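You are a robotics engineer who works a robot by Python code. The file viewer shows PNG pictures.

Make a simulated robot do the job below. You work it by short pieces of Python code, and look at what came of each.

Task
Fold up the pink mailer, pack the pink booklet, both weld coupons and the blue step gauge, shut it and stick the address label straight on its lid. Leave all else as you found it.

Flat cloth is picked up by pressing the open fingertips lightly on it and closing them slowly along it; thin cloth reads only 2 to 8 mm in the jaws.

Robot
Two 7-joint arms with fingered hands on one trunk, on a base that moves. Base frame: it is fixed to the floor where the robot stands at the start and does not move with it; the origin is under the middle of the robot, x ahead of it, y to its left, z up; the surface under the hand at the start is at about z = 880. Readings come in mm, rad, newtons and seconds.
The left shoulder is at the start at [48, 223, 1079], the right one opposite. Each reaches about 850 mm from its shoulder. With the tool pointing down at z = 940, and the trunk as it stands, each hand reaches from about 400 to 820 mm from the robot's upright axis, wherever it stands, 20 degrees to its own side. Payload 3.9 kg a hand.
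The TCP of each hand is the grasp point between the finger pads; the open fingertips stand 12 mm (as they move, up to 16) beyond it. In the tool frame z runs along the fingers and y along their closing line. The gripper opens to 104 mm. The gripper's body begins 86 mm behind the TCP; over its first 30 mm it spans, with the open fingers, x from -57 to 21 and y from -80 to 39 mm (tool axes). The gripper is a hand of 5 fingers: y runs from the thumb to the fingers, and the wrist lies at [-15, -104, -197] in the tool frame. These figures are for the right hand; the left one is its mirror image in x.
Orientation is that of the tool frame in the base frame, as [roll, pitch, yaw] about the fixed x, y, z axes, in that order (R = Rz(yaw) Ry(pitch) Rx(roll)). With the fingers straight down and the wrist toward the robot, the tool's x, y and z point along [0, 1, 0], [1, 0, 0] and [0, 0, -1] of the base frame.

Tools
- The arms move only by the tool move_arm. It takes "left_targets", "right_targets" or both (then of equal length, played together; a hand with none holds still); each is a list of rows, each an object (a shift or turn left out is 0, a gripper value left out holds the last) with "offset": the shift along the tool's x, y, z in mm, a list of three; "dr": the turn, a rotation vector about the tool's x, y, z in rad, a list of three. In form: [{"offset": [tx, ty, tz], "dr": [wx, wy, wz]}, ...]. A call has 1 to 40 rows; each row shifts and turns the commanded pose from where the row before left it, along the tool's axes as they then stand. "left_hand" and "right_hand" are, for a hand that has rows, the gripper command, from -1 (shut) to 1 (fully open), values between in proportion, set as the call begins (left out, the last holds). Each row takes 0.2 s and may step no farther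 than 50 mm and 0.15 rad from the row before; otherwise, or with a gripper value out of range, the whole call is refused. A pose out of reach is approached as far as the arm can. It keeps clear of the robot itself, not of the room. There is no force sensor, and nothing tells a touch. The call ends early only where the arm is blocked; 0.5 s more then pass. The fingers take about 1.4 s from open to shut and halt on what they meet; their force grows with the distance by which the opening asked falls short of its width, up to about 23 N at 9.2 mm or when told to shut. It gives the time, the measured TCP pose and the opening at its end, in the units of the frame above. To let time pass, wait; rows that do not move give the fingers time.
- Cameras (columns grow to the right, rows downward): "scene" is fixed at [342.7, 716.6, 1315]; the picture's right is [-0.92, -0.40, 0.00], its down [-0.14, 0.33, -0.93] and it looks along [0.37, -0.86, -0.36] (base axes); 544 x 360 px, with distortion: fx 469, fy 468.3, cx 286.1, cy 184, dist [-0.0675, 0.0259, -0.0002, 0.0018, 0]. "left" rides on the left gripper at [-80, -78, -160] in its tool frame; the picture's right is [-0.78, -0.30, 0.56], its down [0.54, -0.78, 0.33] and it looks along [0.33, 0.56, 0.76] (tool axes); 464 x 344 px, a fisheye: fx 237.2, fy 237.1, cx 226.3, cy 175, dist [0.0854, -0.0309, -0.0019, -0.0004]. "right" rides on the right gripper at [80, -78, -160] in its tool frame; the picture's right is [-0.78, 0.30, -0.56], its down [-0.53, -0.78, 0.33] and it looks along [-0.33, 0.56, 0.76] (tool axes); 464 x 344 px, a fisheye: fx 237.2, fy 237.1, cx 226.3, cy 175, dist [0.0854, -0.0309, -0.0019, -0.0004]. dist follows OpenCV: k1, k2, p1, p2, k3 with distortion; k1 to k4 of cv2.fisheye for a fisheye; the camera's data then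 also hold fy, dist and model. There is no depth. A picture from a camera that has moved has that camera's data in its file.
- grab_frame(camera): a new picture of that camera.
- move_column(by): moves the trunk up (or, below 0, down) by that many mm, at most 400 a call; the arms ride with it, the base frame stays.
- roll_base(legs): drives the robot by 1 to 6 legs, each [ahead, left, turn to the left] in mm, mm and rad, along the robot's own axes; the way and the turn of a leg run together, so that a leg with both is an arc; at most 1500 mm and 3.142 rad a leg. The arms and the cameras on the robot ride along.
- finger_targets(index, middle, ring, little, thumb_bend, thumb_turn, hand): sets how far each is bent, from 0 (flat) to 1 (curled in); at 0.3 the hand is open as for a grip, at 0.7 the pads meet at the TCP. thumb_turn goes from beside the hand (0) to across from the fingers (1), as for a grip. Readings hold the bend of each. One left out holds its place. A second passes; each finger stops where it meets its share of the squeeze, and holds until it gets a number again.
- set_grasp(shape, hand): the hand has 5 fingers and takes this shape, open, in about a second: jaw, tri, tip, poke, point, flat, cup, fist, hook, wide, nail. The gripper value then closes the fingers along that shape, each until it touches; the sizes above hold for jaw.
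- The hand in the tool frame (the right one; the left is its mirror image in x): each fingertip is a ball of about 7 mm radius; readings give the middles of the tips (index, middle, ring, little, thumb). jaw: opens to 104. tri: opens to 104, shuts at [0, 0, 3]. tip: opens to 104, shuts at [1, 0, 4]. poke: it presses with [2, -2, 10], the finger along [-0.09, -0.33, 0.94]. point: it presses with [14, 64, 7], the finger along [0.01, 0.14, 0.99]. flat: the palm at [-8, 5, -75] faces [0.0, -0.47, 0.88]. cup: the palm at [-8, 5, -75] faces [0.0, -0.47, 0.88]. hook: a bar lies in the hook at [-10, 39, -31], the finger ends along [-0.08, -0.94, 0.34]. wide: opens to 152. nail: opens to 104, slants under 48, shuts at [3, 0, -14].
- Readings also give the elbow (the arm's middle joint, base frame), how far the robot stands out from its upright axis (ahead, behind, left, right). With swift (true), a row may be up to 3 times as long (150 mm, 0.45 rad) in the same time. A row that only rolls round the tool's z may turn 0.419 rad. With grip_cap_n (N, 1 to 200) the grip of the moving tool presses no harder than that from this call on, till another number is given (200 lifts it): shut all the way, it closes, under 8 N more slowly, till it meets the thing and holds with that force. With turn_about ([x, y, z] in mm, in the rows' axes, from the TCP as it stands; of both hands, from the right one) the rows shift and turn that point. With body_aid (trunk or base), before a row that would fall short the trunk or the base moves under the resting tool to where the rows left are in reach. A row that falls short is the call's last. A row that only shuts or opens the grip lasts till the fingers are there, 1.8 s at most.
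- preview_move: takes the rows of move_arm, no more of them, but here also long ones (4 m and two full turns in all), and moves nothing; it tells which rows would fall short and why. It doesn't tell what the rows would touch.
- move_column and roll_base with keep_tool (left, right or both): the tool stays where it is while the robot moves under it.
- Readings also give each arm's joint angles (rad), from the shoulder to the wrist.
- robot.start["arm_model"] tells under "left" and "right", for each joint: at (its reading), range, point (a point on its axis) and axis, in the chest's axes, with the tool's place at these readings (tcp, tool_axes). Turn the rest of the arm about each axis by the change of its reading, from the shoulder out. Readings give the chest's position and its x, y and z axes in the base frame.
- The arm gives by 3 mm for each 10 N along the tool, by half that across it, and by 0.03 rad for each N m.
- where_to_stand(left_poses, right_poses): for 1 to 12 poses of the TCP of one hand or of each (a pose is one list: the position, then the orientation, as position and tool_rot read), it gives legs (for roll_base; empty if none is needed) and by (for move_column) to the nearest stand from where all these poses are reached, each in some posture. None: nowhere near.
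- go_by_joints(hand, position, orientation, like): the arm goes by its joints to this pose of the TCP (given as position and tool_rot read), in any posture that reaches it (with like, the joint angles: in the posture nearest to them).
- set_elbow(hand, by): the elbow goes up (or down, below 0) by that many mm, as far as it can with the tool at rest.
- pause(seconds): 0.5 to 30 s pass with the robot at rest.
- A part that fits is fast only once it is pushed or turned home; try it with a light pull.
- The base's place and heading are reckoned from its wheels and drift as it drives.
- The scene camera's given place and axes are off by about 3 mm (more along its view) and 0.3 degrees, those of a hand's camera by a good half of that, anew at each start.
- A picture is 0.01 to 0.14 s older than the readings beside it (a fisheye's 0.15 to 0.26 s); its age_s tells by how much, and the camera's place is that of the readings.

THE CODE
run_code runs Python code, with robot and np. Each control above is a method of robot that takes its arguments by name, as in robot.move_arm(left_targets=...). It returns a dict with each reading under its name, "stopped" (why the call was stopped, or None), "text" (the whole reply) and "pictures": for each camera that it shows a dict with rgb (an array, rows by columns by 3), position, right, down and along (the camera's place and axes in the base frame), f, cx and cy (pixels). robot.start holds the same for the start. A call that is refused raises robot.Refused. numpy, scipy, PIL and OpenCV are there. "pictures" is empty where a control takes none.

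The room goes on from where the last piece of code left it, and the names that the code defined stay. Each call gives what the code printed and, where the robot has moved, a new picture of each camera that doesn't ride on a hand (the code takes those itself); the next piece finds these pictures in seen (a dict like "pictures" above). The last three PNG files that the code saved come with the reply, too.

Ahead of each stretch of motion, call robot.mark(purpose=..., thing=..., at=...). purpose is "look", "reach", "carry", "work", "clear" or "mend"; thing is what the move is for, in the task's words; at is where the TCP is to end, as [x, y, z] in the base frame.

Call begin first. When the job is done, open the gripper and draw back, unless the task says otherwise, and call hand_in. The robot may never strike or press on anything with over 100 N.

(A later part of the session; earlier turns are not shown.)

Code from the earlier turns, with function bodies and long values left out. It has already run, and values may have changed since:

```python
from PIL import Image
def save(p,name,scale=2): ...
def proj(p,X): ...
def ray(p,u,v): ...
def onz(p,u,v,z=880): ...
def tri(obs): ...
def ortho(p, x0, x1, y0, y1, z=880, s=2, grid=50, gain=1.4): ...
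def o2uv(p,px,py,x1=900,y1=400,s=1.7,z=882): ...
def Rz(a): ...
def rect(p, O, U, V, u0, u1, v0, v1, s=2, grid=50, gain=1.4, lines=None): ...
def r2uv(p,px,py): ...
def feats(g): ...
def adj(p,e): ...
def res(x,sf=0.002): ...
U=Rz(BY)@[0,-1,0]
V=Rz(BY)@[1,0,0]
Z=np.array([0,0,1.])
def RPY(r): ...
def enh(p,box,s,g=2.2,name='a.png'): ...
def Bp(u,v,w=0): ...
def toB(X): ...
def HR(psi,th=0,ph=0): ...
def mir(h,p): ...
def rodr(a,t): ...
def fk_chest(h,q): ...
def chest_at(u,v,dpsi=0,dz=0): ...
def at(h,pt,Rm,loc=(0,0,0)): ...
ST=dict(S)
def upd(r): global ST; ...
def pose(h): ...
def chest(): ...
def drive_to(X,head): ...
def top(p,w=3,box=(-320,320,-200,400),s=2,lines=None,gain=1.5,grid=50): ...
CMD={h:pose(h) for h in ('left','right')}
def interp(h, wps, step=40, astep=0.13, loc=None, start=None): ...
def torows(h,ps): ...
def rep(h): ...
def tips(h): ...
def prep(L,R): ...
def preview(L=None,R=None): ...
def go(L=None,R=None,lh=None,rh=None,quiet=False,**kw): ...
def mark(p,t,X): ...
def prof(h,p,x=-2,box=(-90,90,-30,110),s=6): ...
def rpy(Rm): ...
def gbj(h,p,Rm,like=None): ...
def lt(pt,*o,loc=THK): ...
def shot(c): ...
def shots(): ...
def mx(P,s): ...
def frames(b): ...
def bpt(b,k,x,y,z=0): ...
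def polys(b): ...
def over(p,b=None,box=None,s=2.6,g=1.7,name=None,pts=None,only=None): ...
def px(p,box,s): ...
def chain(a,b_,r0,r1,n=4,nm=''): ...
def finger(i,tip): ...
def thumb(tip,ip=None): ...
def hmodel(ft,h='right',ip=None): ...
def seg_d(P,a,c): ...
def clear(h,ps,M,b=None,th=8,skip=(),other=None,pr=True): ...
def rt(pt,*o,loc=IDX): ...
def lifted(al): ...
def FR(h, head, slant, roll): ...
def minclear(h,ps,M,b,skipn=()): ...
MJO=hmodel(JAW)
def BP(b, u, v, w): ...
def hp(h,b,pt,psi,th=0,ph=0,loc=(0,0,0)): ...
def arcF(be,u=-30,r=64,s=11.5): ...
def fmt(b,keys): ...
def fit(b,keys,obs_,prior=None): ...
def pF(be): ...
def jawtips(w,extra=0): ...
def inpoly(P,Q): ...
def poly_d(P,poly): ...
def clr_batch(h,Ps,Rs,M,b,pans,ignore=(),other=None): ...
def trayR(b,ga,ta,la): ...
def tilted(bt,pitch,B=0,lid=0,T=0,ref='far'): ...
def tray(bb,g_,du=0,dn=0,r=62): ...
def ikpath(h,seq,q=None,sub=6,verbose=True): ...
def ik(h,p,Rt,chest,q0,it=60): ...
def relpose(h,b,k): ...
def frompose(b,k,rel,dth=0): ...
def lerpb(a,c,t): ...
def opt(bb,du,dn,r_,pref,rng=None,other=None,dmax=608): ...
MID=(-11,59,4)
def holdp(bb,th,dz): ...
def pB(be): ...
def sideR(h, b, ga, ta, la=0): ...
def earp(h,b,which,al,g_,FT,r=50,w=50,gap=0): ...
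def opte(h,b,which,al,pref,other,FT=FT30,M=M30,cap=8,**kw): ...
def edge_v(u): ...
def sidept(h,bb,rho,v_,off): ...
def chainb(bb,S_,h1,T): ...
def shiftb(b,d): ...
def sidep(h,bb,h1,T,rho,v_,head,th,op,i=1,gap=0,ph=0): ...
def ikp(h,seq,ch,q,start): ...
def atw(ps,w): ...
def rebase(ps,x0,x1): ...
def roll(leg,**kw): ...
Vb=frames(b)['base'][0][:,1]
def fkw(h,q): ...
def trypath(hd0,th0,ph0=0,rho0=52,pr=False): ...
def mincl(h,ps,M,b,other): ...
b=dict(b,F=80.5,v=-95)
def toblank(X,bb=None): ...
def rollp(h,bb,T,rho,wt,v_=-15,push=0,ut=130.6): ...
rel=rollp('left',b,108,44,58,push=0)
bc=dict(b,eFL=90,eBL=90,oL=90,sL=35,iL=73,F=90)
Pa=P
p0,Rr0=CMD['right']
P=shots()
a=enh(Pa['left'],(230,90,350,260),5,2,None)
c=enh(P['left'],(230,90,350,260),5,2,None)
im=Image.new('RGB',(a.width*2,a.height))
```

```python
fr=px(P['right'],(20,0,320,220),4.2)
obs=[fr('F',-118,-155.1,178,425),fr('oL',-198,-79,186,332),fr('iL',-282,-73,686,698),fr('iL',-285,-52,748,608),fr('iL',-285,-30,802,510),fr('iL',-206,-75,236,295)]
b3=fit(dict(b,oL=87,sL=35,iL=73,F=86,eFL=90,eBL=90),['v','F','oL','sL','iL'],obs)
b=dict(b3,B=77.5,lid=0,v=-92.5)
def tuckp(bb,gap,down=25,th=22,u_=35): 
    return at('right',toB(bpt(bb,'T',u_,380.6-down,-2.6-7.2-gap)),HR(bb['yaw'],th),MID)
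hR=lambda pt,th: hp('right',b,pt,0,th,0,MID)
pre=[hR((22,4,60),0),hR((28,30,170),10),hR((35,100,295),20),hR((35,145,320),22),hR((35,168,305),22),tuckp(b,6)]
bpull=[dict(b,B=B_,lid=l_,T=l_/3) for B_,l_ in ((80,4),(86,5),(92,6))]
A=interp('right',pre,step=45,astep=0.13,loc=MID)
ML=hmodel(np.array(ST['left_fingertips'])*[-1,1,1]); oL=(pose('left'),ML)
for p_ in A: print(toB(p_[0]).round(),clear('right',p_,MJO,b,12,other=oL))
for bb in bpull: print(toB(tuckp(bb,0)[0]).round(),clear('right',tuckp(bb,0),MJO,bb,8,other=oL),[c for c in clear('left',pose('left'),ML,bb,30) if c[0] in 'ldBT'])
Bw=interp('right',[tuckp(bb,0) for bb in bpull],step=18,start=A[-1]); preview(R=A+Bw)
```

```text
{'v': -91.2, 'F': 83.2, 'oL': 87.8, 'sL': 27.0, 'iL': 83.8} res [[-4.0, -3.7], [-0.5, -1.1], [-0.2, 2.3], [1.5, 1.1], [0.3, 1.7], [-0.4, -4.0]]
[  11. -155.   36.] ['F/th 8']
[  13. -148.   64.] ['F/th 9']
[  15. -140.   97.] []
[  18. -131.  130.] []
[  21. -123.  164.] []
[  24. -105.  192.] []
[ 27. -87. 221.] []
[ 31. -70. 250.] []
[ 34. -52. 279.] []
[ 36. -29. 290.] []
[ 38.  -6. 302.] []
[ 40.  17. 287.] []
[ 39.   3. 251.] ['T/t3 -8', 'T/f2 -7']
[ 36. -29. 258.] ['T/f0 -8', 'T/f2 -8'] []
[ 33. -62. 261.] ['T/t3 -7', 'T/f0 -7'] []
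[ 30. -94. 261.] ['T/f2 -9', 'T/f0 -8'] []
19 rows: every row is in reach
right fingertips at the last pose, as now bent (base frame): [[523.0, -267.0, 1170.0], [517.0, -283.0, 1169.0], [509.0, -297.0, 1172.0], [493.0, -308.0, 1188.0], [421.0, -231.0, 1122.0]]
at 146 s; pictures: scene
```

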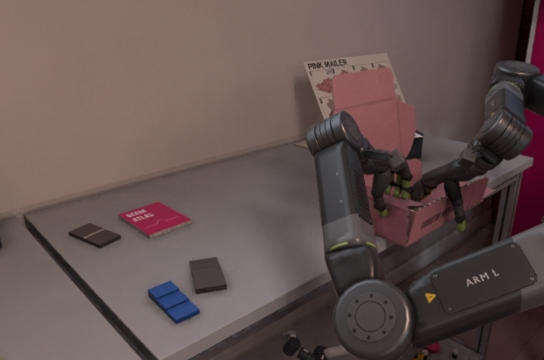

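```python
OPH=46; FTH=jawtips(OPH); MH=hmodel(FTH)
def tuckp(bb,gap,down=20,th=6,u_=35): 
    return at('right',toB(bpt(bb,'T',u_,380.6-down,-2.6-7.2-gap)),HR(bb['yaw'],th),FTH[1])
hT=lambda pt,th: hp('right',b,pt,0,th,0)
pre=[hT((10,-64,55),-1),hT((12,-64,100),0),hT((18,-20,200),3),hT((24,70,305),6),hT((24,115,325),6),hT((24,135,308),6),tuckp(b,8)]
A=interp('right',pre,step=46,astep=0.13)
for k,p_ in enumerate(A): print(toB(p_[0]).round(),clear('right',p_,hmodel(jawtips(max(OPH,104-15*(k+1)))),b,12,other=oL))
for bb in bpull: print(toB(tuckp(bb,0)[0]).round(),clear('right',tuckp(bb,0),MH,bb,8,other=oL))
Bw=interp('right',[tuckp(bb,0) for bb in bpull],step=18,start=A[-1]); preview(R=A+Bw)
```

```text
[  10. -159.   32.] ['F/th 7']
[  11. -157.   55.] ['F/th 6']
[  13. -157.  100.] ['F/tt 11']
[  16. -143.  133.] []
[  19. -128.  167.] []
[  23. -114.  200.] []
[ 26. -92. 226.] []
[ 29. -69. 252.] []
[ 33. -47. 279.] []
[ 36. -25. 305.] []
[ 38.  -2. 315.] []
[ 40.  20. 325.] []
[ 42.  40. 308.] []
[ 41.  31. 278.] ['T/t3 3', 'T/f3 4']
[ 38.  -3. 285.] ['T/t3 -3', 'T/t0 -0']
[ 35. -37. 288.] ['T/t3 -0', 'T/t0 -0']
[ 32. -70. 288.] ['T/t1 -0', 'T/t0 0']
20 rows: every row is in reach
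right fingertips at the last pose, as now bent (base frame): [[548.0, -278.0, 1181.0], [541.0, -294.0, 1180.0], [535.0, -308.0, 1184.0], [523.0, -321.0, 1202.0], [437.0, -239.0, 1166.0]]
at 148 s; pictures: scene
```

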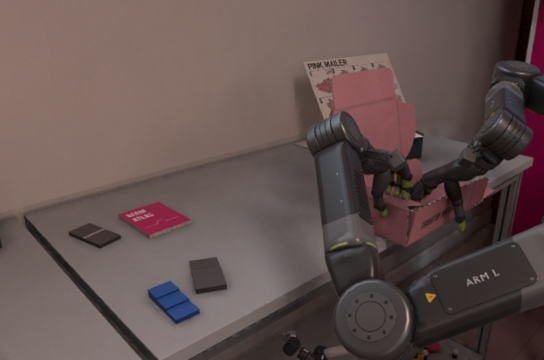

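```python
mark('mend','back wall of the pink mailer',Bw[-1][0])
go(R=A,rh=OPH/52-1)
Pm=shot('scene')
over(Pm,b,(275,20,515,280),4,1.5,'a.png')
go(R=Bw); rep('left')
P=shots()
over(P['scene'],bpull[-1],(275,20,515,280),4,1.5,'b.png'); over(P['left'],bpull[-1],None,2.6,1.8,'c.png')
```

```text
right tcp [ 39.9  27.2 289.1] err [-1.5 -4.1 11.4] rot err 0.03 w 45.4 q [ 2.25  0.31 -1.48  1.4   1.33 -1.6   1.15] elb [ 306. -228.  369.]
right tcp [ 30.1 -75.9 296.3] err [-2.3 -6.1  8.6] rot err 0.034 w 45.8 q [ 2.34  0.37 -1.41  1.72  1.44 -1.75  1.4 ] elb [ 322. -249.  390.]
left tcp [ -97.4 -112.6   73.9] err [-0.8 -0.5 -2.3] rot err 0.031 w 44.6 q [ 1.07  0.68 -0.58  1.84  1.86 -1.47 -0.68] elb [-417. -275.   62.]
at 153 s; pictures: scene, a.png, b.png, c.png
```

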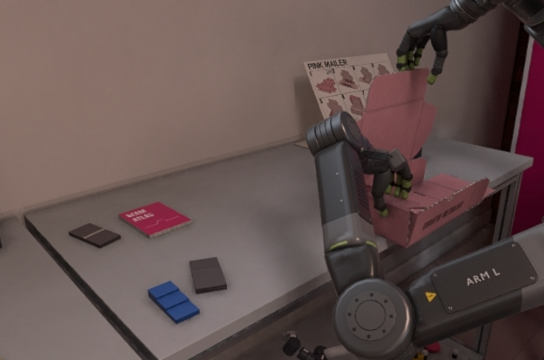

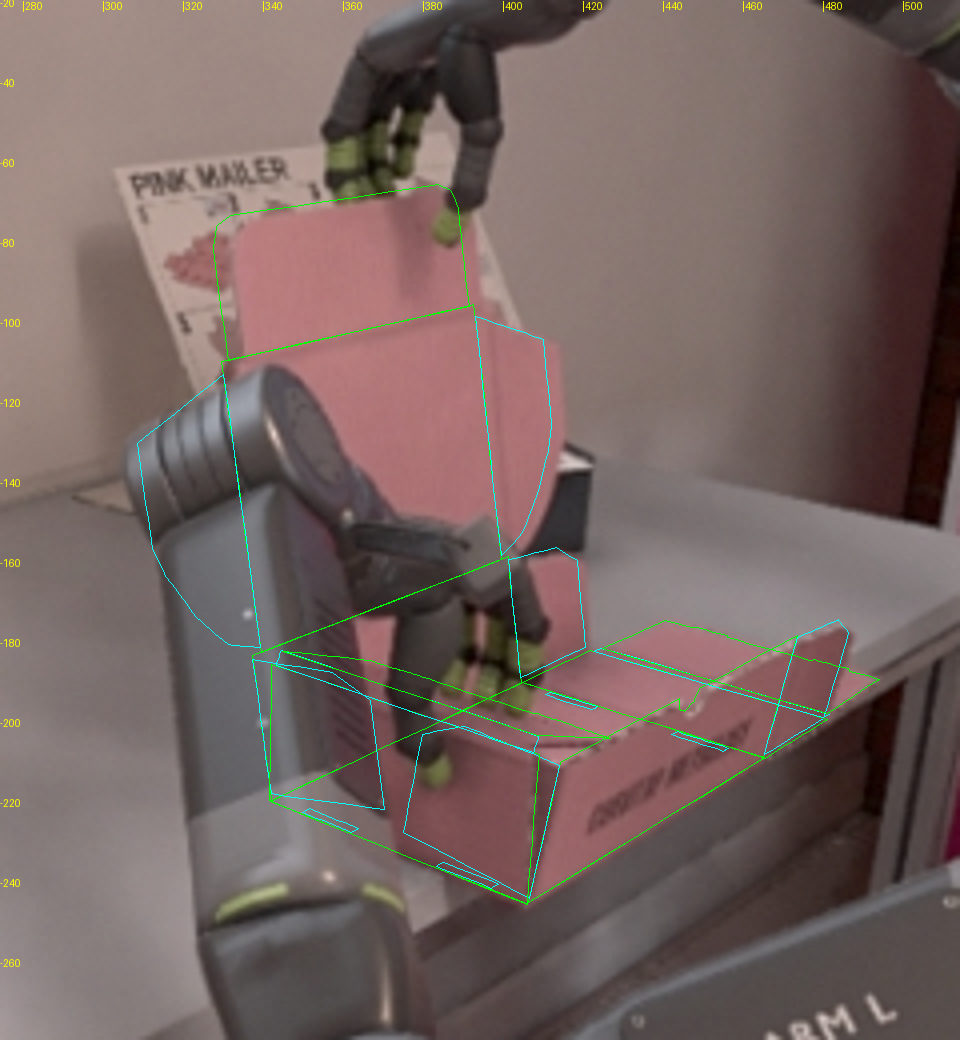

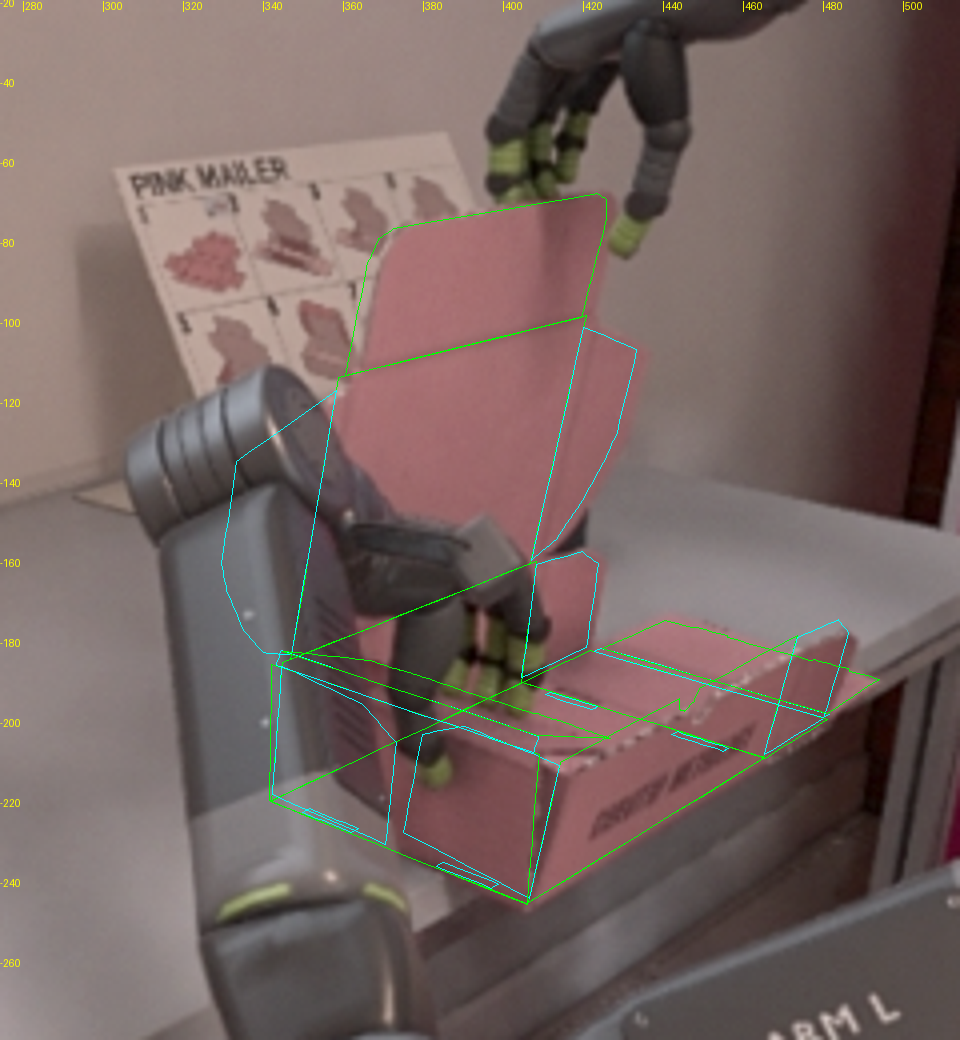

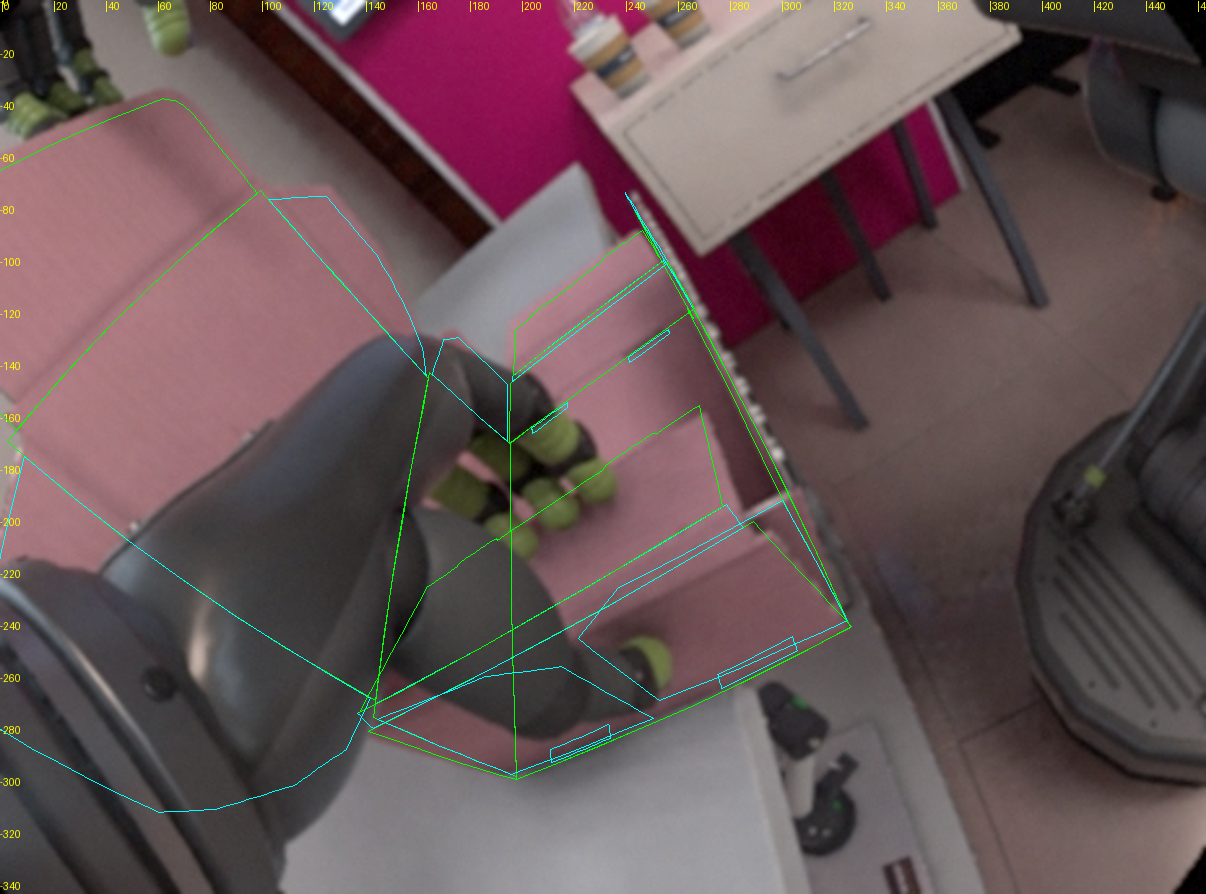

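```python
print(ST['left_fingertips'],ST['left_bend'],toblank(tips('left')).round(1))
CMD['right']=pose('right')
p0,Rr0=CMD['right']
b=dict(b,B=88,lid=0,v=-95)
R6=HR(b['yaw'],6)
ret=[(p0+22*Vb,Rr0,14),(p0+44*Vb+6*Z,R6,14),hT((24,62,322),6),hT((24,20,322),6),hT((20,-40,230),2),hT((14,-62,125),-1)]
A=interp('right',ret,step=45)
for k,p_ in enumerate(A): print(toB(p_[0]).round(),clear('right',p_,MH,b,12,other=oL))
mark('reach','pink mailer (hold its floor)',hT((14,-56,15),-1)[0])
go(R=A)
P=shots()
over(P['scene'],b,(275,40,515,280),4.4,1.5,'a.png'); over(P['right'],b,None,2.6,1.6,'b.png'); over(P['left'],b,None,2.6,1.8,'c.png')
```

```text
[[-6.3, 27.9, 4.6], [11.0, 29.1, 4.2], [27.7, 24.0, 0.4], [43.2, 26.2, -11.7], [0.6, -32.6, 3.2]] [0.53, 0.53, 0.58, 0.57, 0.52, 1.0] [[ -73.7  -35.3   78.3]
 [ -72.8  -18.    79.1]
 [ -78.8   -1.3   81. ]
 [ -80.6   14.2   93.2]
 [-131.6  -28.6   60.6]]
[ 31. -65. 296.] []
[ 32. -54. 296.] ['T/f2 6', 'T/f1 6']
[ 33. -43. 299.] ['T/f1 -4', 'T/f0 -4']
[ 34. -32. 302.] ['T/t0 -3', 'T/t1 -3']
[ 36. -35. 322.] ['T/t1 6', 'T/t0 6']
[ 32. -77. 322.] []
[ 29. -97. 291.] []
[  26. -117.  261.] []
[  23. -137.  230.] []
[  20. -144.  195.] []
[  18. -151.  160.] []
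[  15. -158.  125.] []
right tcp [  16.  -159.2  123.6] err [ 1.1 -1.2 -1.4] rot err 0.003 w 45.7 q [ 2.2   0.37 -1.59  2.17  1.45 -1.63  1.87] elb [ 327. -223.  353.]
at 156 s; pictures: scene, a.png, b.png, c.png
```

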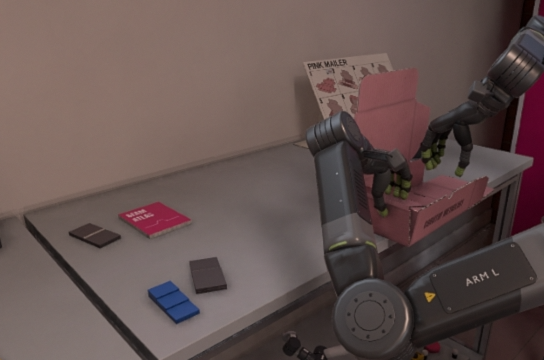

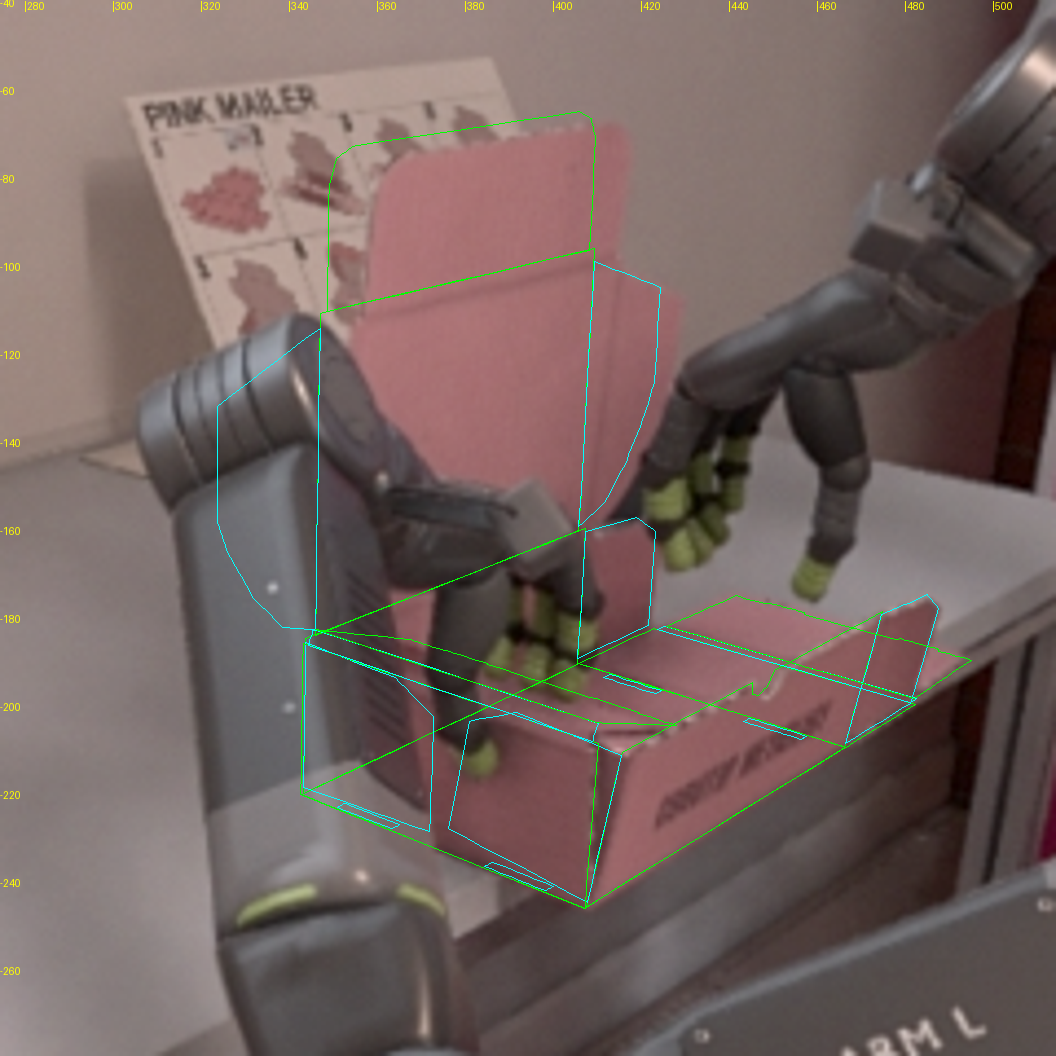

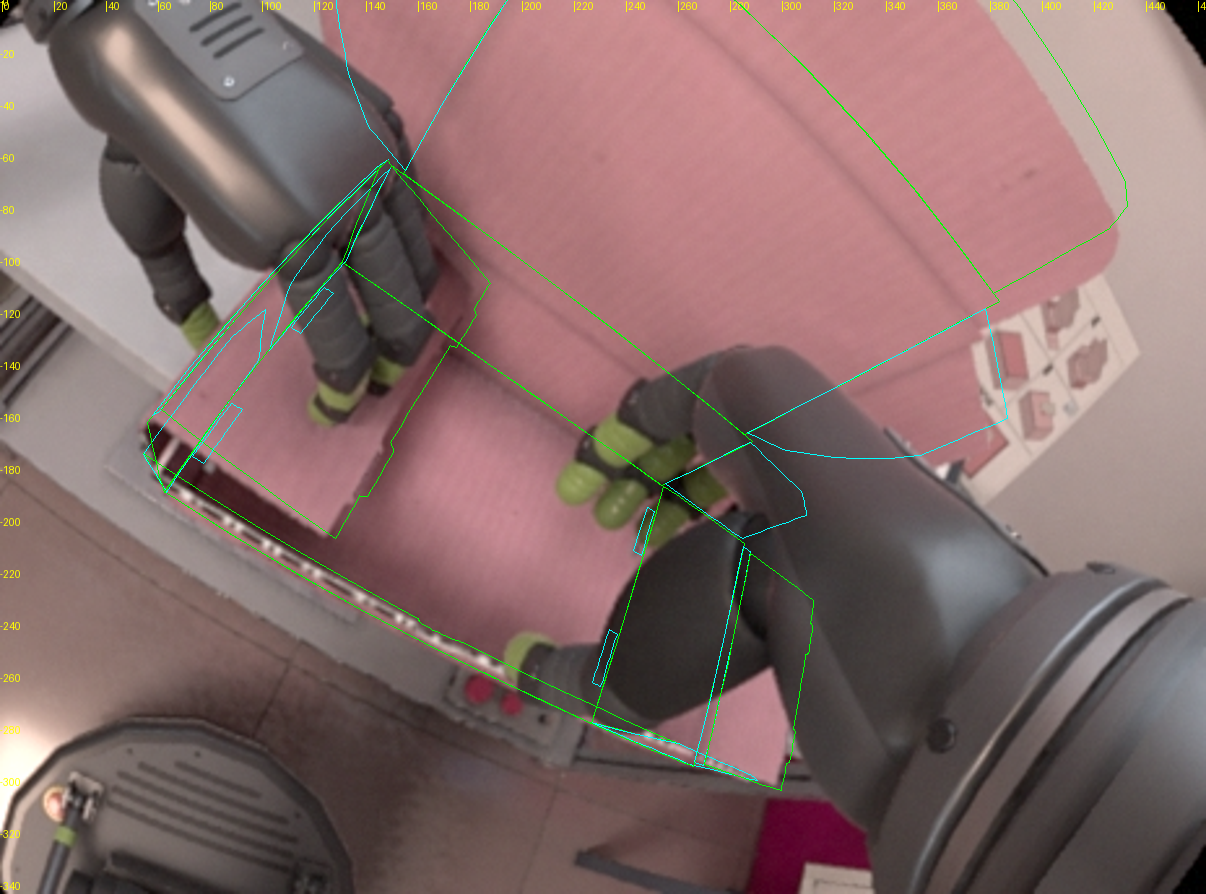

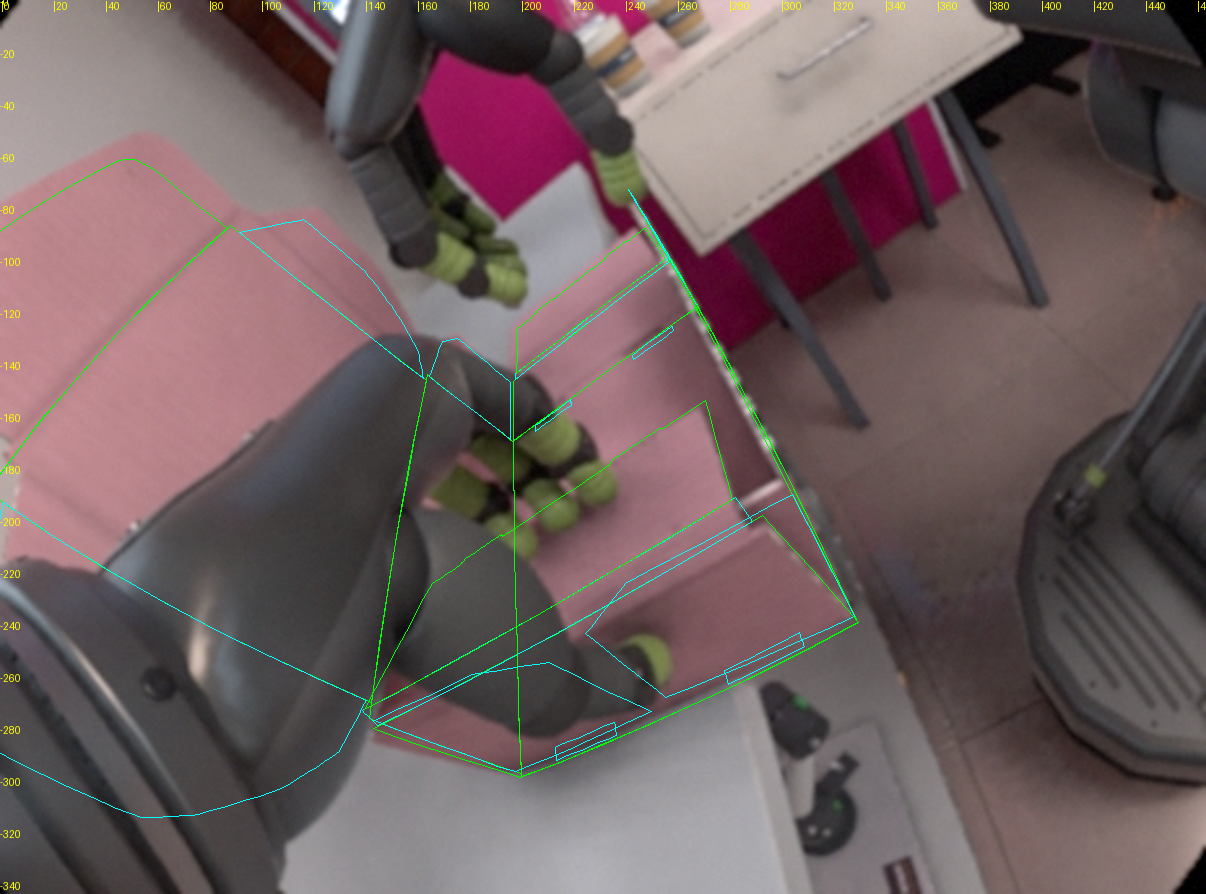

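```python
b=dict(b,B=89,lid=4.5,F=84.5,v=-94.5)
A=interp('right',[hT((12,-62,90),-2)+(12,),hT((10,-63,24),-2)+(22,),hT((10,-63,7.5),-2)+(6,),hT((10,-51,7.5),-2)+(4,)])
go(R=A,rh=1); print(toblank(tips('right')).round(1)); rep('left')
P=shots()
over(P['right'],b,(20,0,320,220),4.2,1.6,'b.png'); over(P['left'],b,(80,60,380,320),4,2,'c.png')
```

```text
right tcp [  12.5 -146.    13.9] err [0.6 0.2 6.4] rot err 0.036 w 96.4 q [ 2.01  0.31 -1.8   2.21  1.13 -1.55  2.02] elb [ 305. -193.  289.]
[[   3.9    7.1   10.9]
 [  21.3    3.6   10.5]
 [  38.1    9.7   14.1]
 [  54.1    5.8   32.5]
 [  10.1 -110.5   13.1]]
left tcp [ -96.4 -112.4   74.3] err [ 0.2 -0.3 -1.9] rot err 0.029 w 42.9 q [ 1.08  0.68 -0.58  1.84  1.86 -1.47 -0.68] elb [-421. -271.   57.]
at 159 s; pictures: scene, b.png, c.png
```

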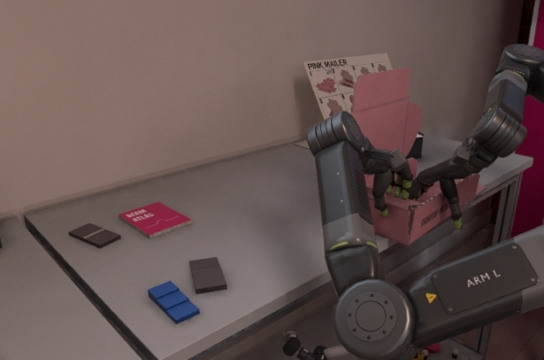

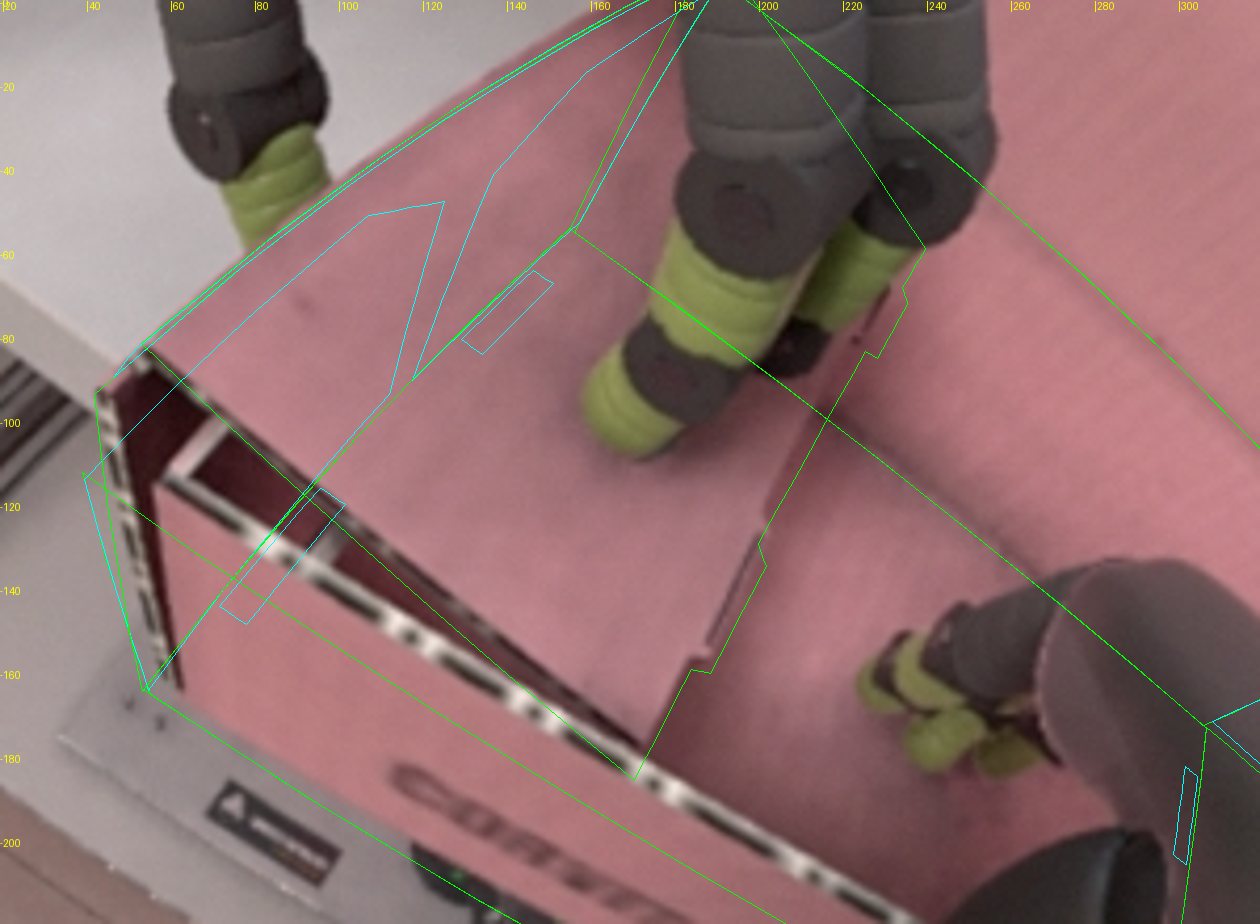

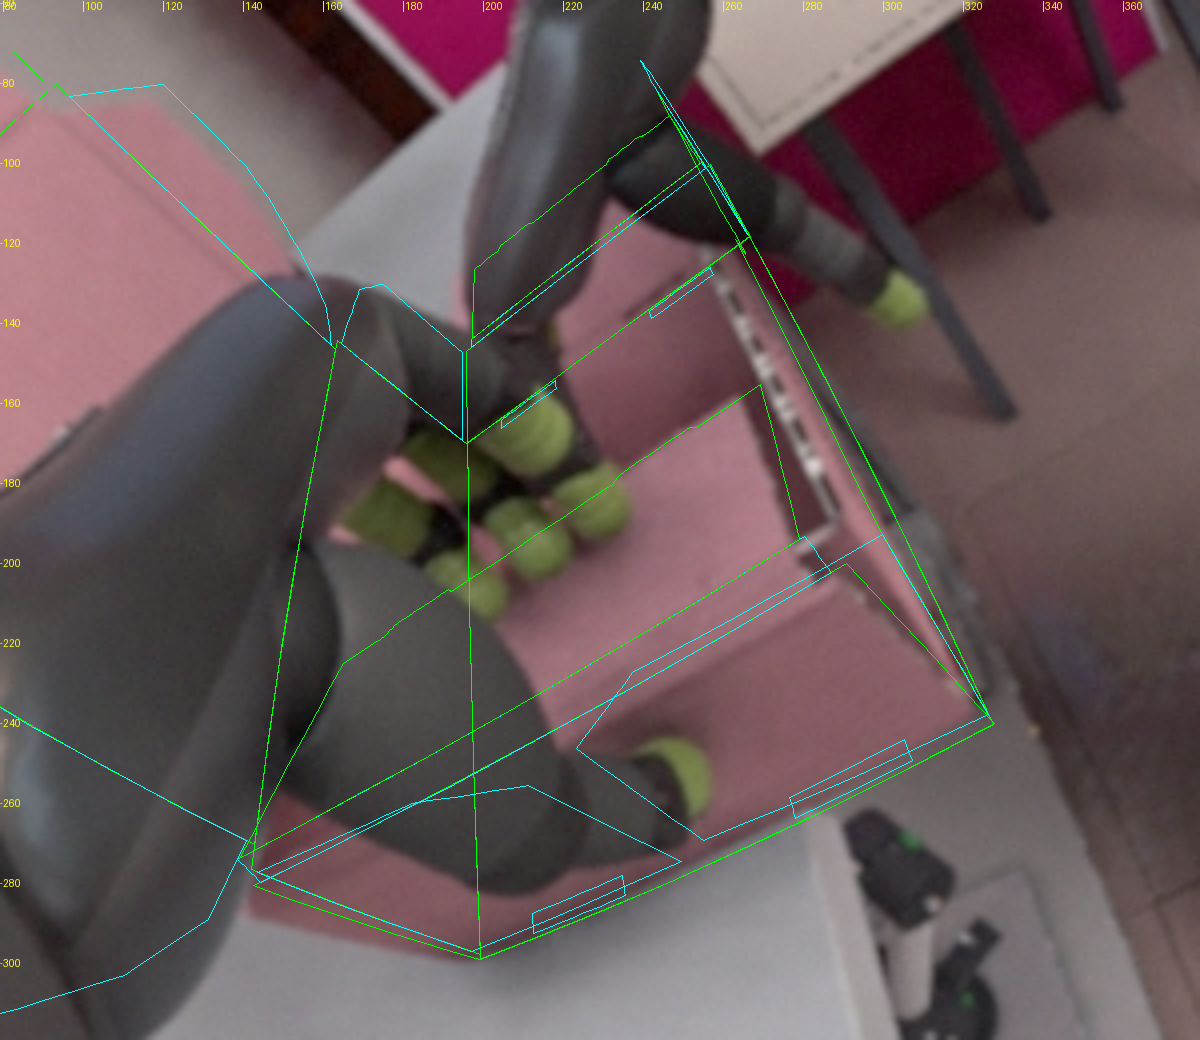

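```python
fr=px(P['right'],(20,0,320,220),4.2); fl=px(P['left'],(80,60,380,320),4); 
obs=[fr('F',-118,-155.1,172,476),fr('oL',-198,-79,108,392),fr('iL',-285,-52,706,648),fr('iL',-285,-30,760,535),fr('iL',-206,-75,150,358),fr('base',-119.5,-78.6,186,686),
     fl('F',-118,-155.1,830,522),fl('iL',-282,-73,741,392),fl('dR',179,280,156,97),fl('oL',-198,79,252,905),fl('base',119.5,-78.6,735,236)]
b3=fit(dict(b,oL=85),['u','v','yaw','F','oL','sL','iL'],obs[:8]+obs[9:10])
over(P['right'],b3,None,2.6,1.6,'b.png'); over(P['left'],b3,(80,60,380,320),4,2,'c.png'); over(P['scene'],b3,(275,40,515,280),4.4,1.5,'a.png')
print(toblank(tips('left'),b3).round(1))
```

```text
{'u': 10.5, 'v': -87.8, 'yaw': -2.4, 'F': 87.7, 'oL': 82.8, 'sL': 33.5, 'iL': 82.8} res [[-0.2, -1.6], [-0.5, 0.3], [2.0, 0.2], [0.7, 2.0], [1.2, -3.7], [-0.7, 4.5], [1.4, -1.0], [1.6, 1.6], [-0.5, 2.1]]
[[ -78.2  -36.6   78.8]
 [ -77.6  -19.6   79.5]
 [ -81.8   -2.4   81.5]
 [ -84.    13.1   93.3]
 [-134.4  -28.    61.3]]
at 159 s; pictures: b.png, c.png, a.png
```

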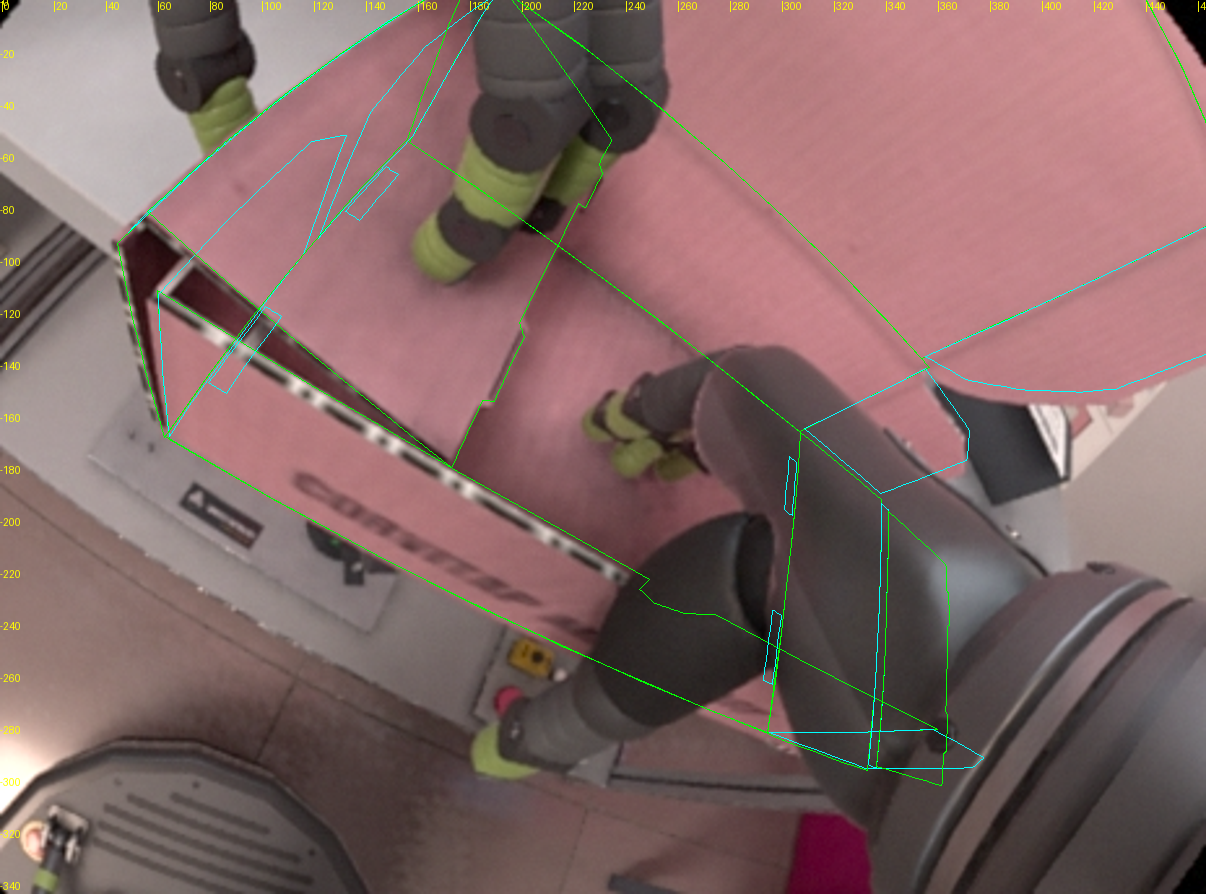

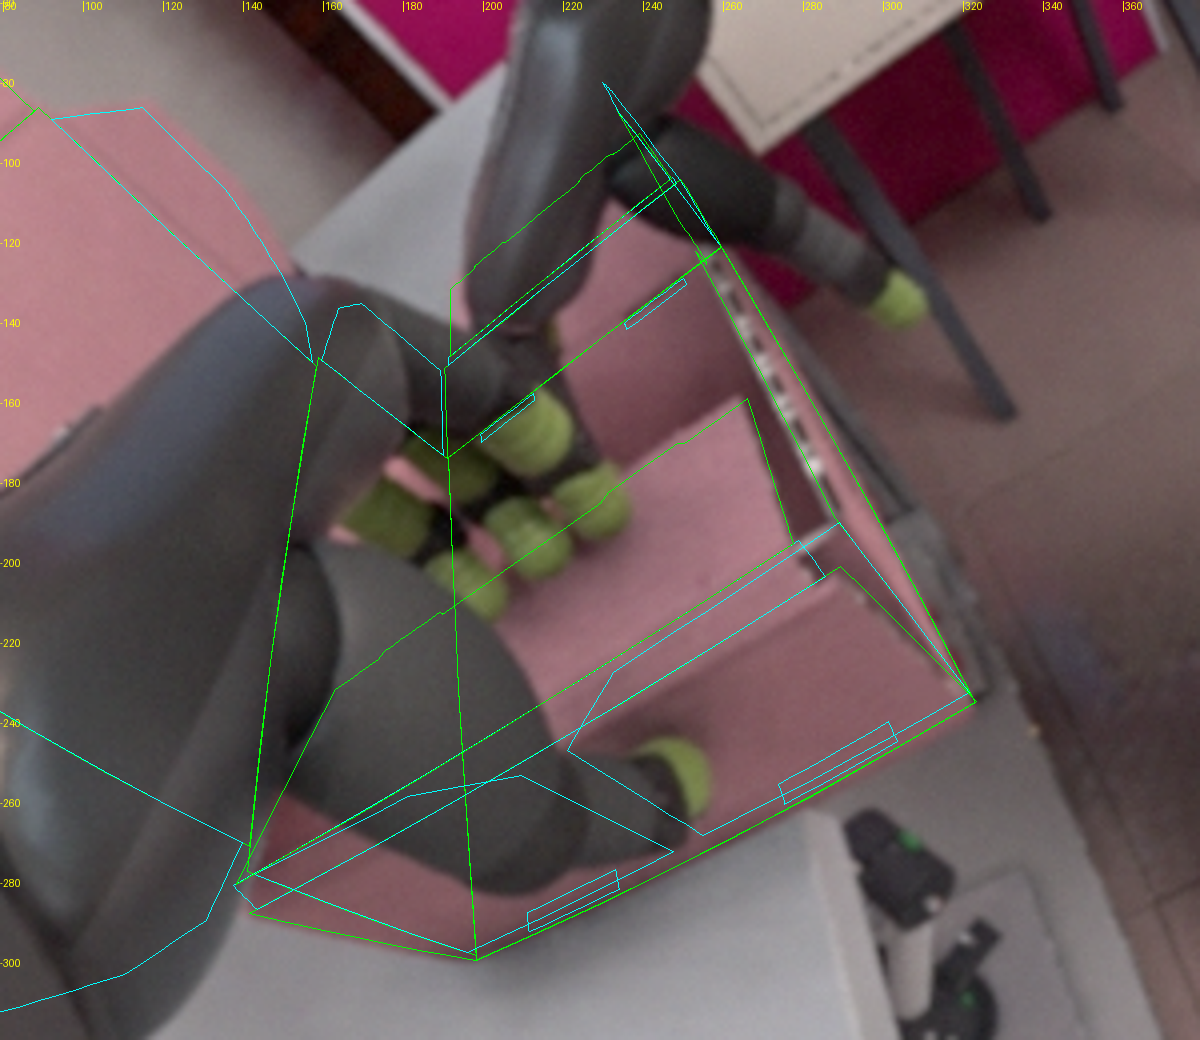

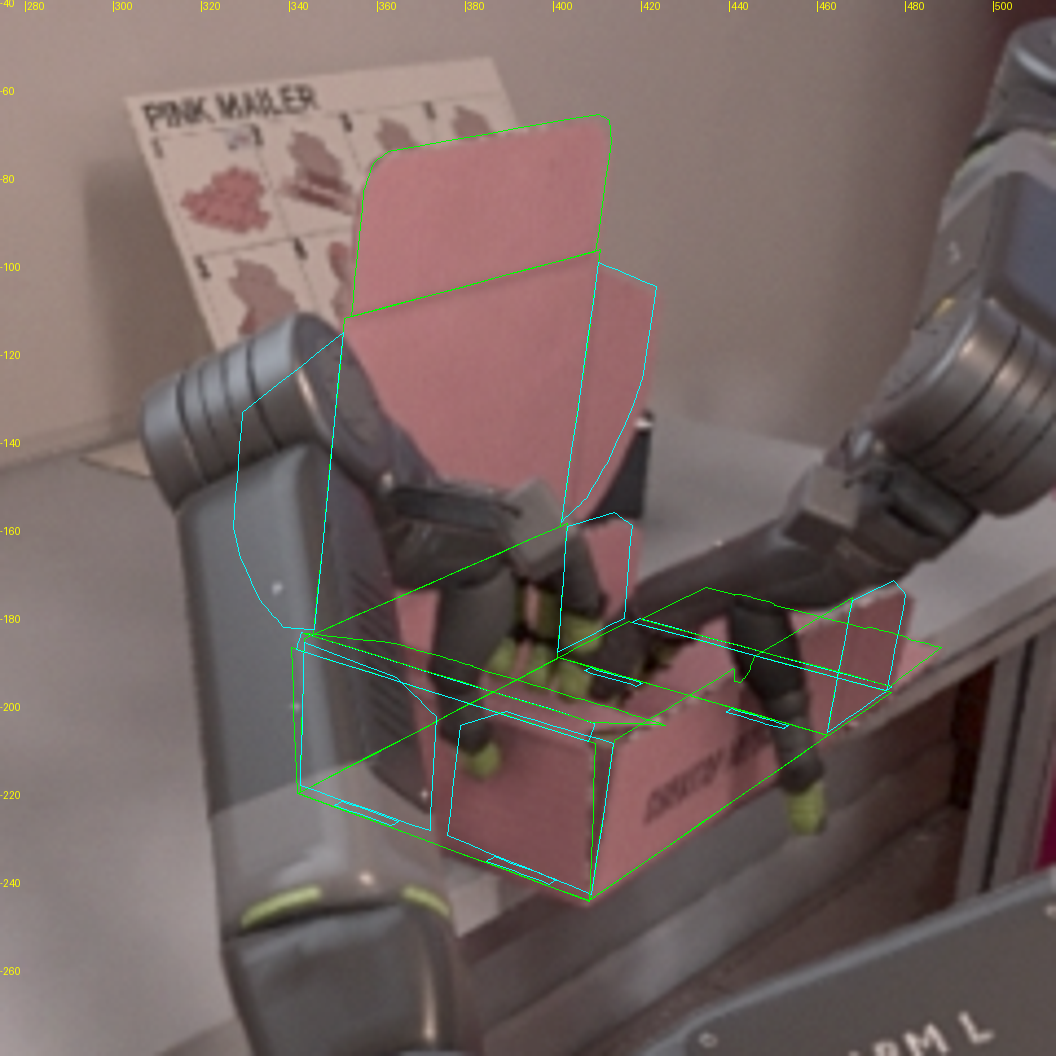

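```python
b=dict(b3,u=9.8,v=-88.5,yaw=-2.8)
pl,Rl=pose('left'); CMD['left']=(pl-1.0*Z-0.8*U,Rl)
def errv(h):
    e=pose(h)[0]-CMD[h][0]; return np.array([e@U,e@V,e[2]])
mark('work','left inner flap of the pink mailer',rollp('left',b,180,49,38)[0][0])
pics=[]
for T,rho,wt in ((122,45,55),(138,47,50)):
    ps,bc,M,op,th=rollp('left',b,T,rho,wt,v_=-18,push=2,ut=129.5)
    print(T,round(op),round(th))
    go(interp('left',[ps],step=5,astep=0.07),lh=op/52-1); print(toblank(tips('left')).round(1))
    pics.append(shot('right'))
    if errv('left')[2]>6: print('HALT'); break
for i,p in enumerate(pics): enh(p,(20,0,240,200),5,1.8,'abc'[i]+'.png')
```

```text
122 46 12
left tcp [ -92.4 -113.1   68.8] err [-0.3 -0.6  0.8] rot err 0.005 w 44.5 q [ 1.14  0.66 -0.65  1.87  1.76 -1.5  -0.57] elb [-417. -264.   70.]
[[ -71.1  -35.8   70.1]
 [ -70.6  -18.9   71.1]
 [ -72.2   -1.1   75. ]
 [ -71.5   13.2   86.4]
 [-130.8  -29.9   59.4]]
138 40 4
left tcp [ -93.3 -111.6   59. ] err [0.2 0.9 0.3] rot err 0.005 w 36.5 q [ 1.21  0.64 -0.72  1.86  1.7  -1.57 -0.52] elb [-408. -250.   85.]
[[ -76.2  -33.4   56.7]
 [ -76.5  -16.8   56.9]
 [ -79.5   -0.9   60.3]
 [ -78.4   14.7   72.3]
 [-125.   -27.7   55.7]]
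at 161 s; pictures: scene, a.png, b.png
```

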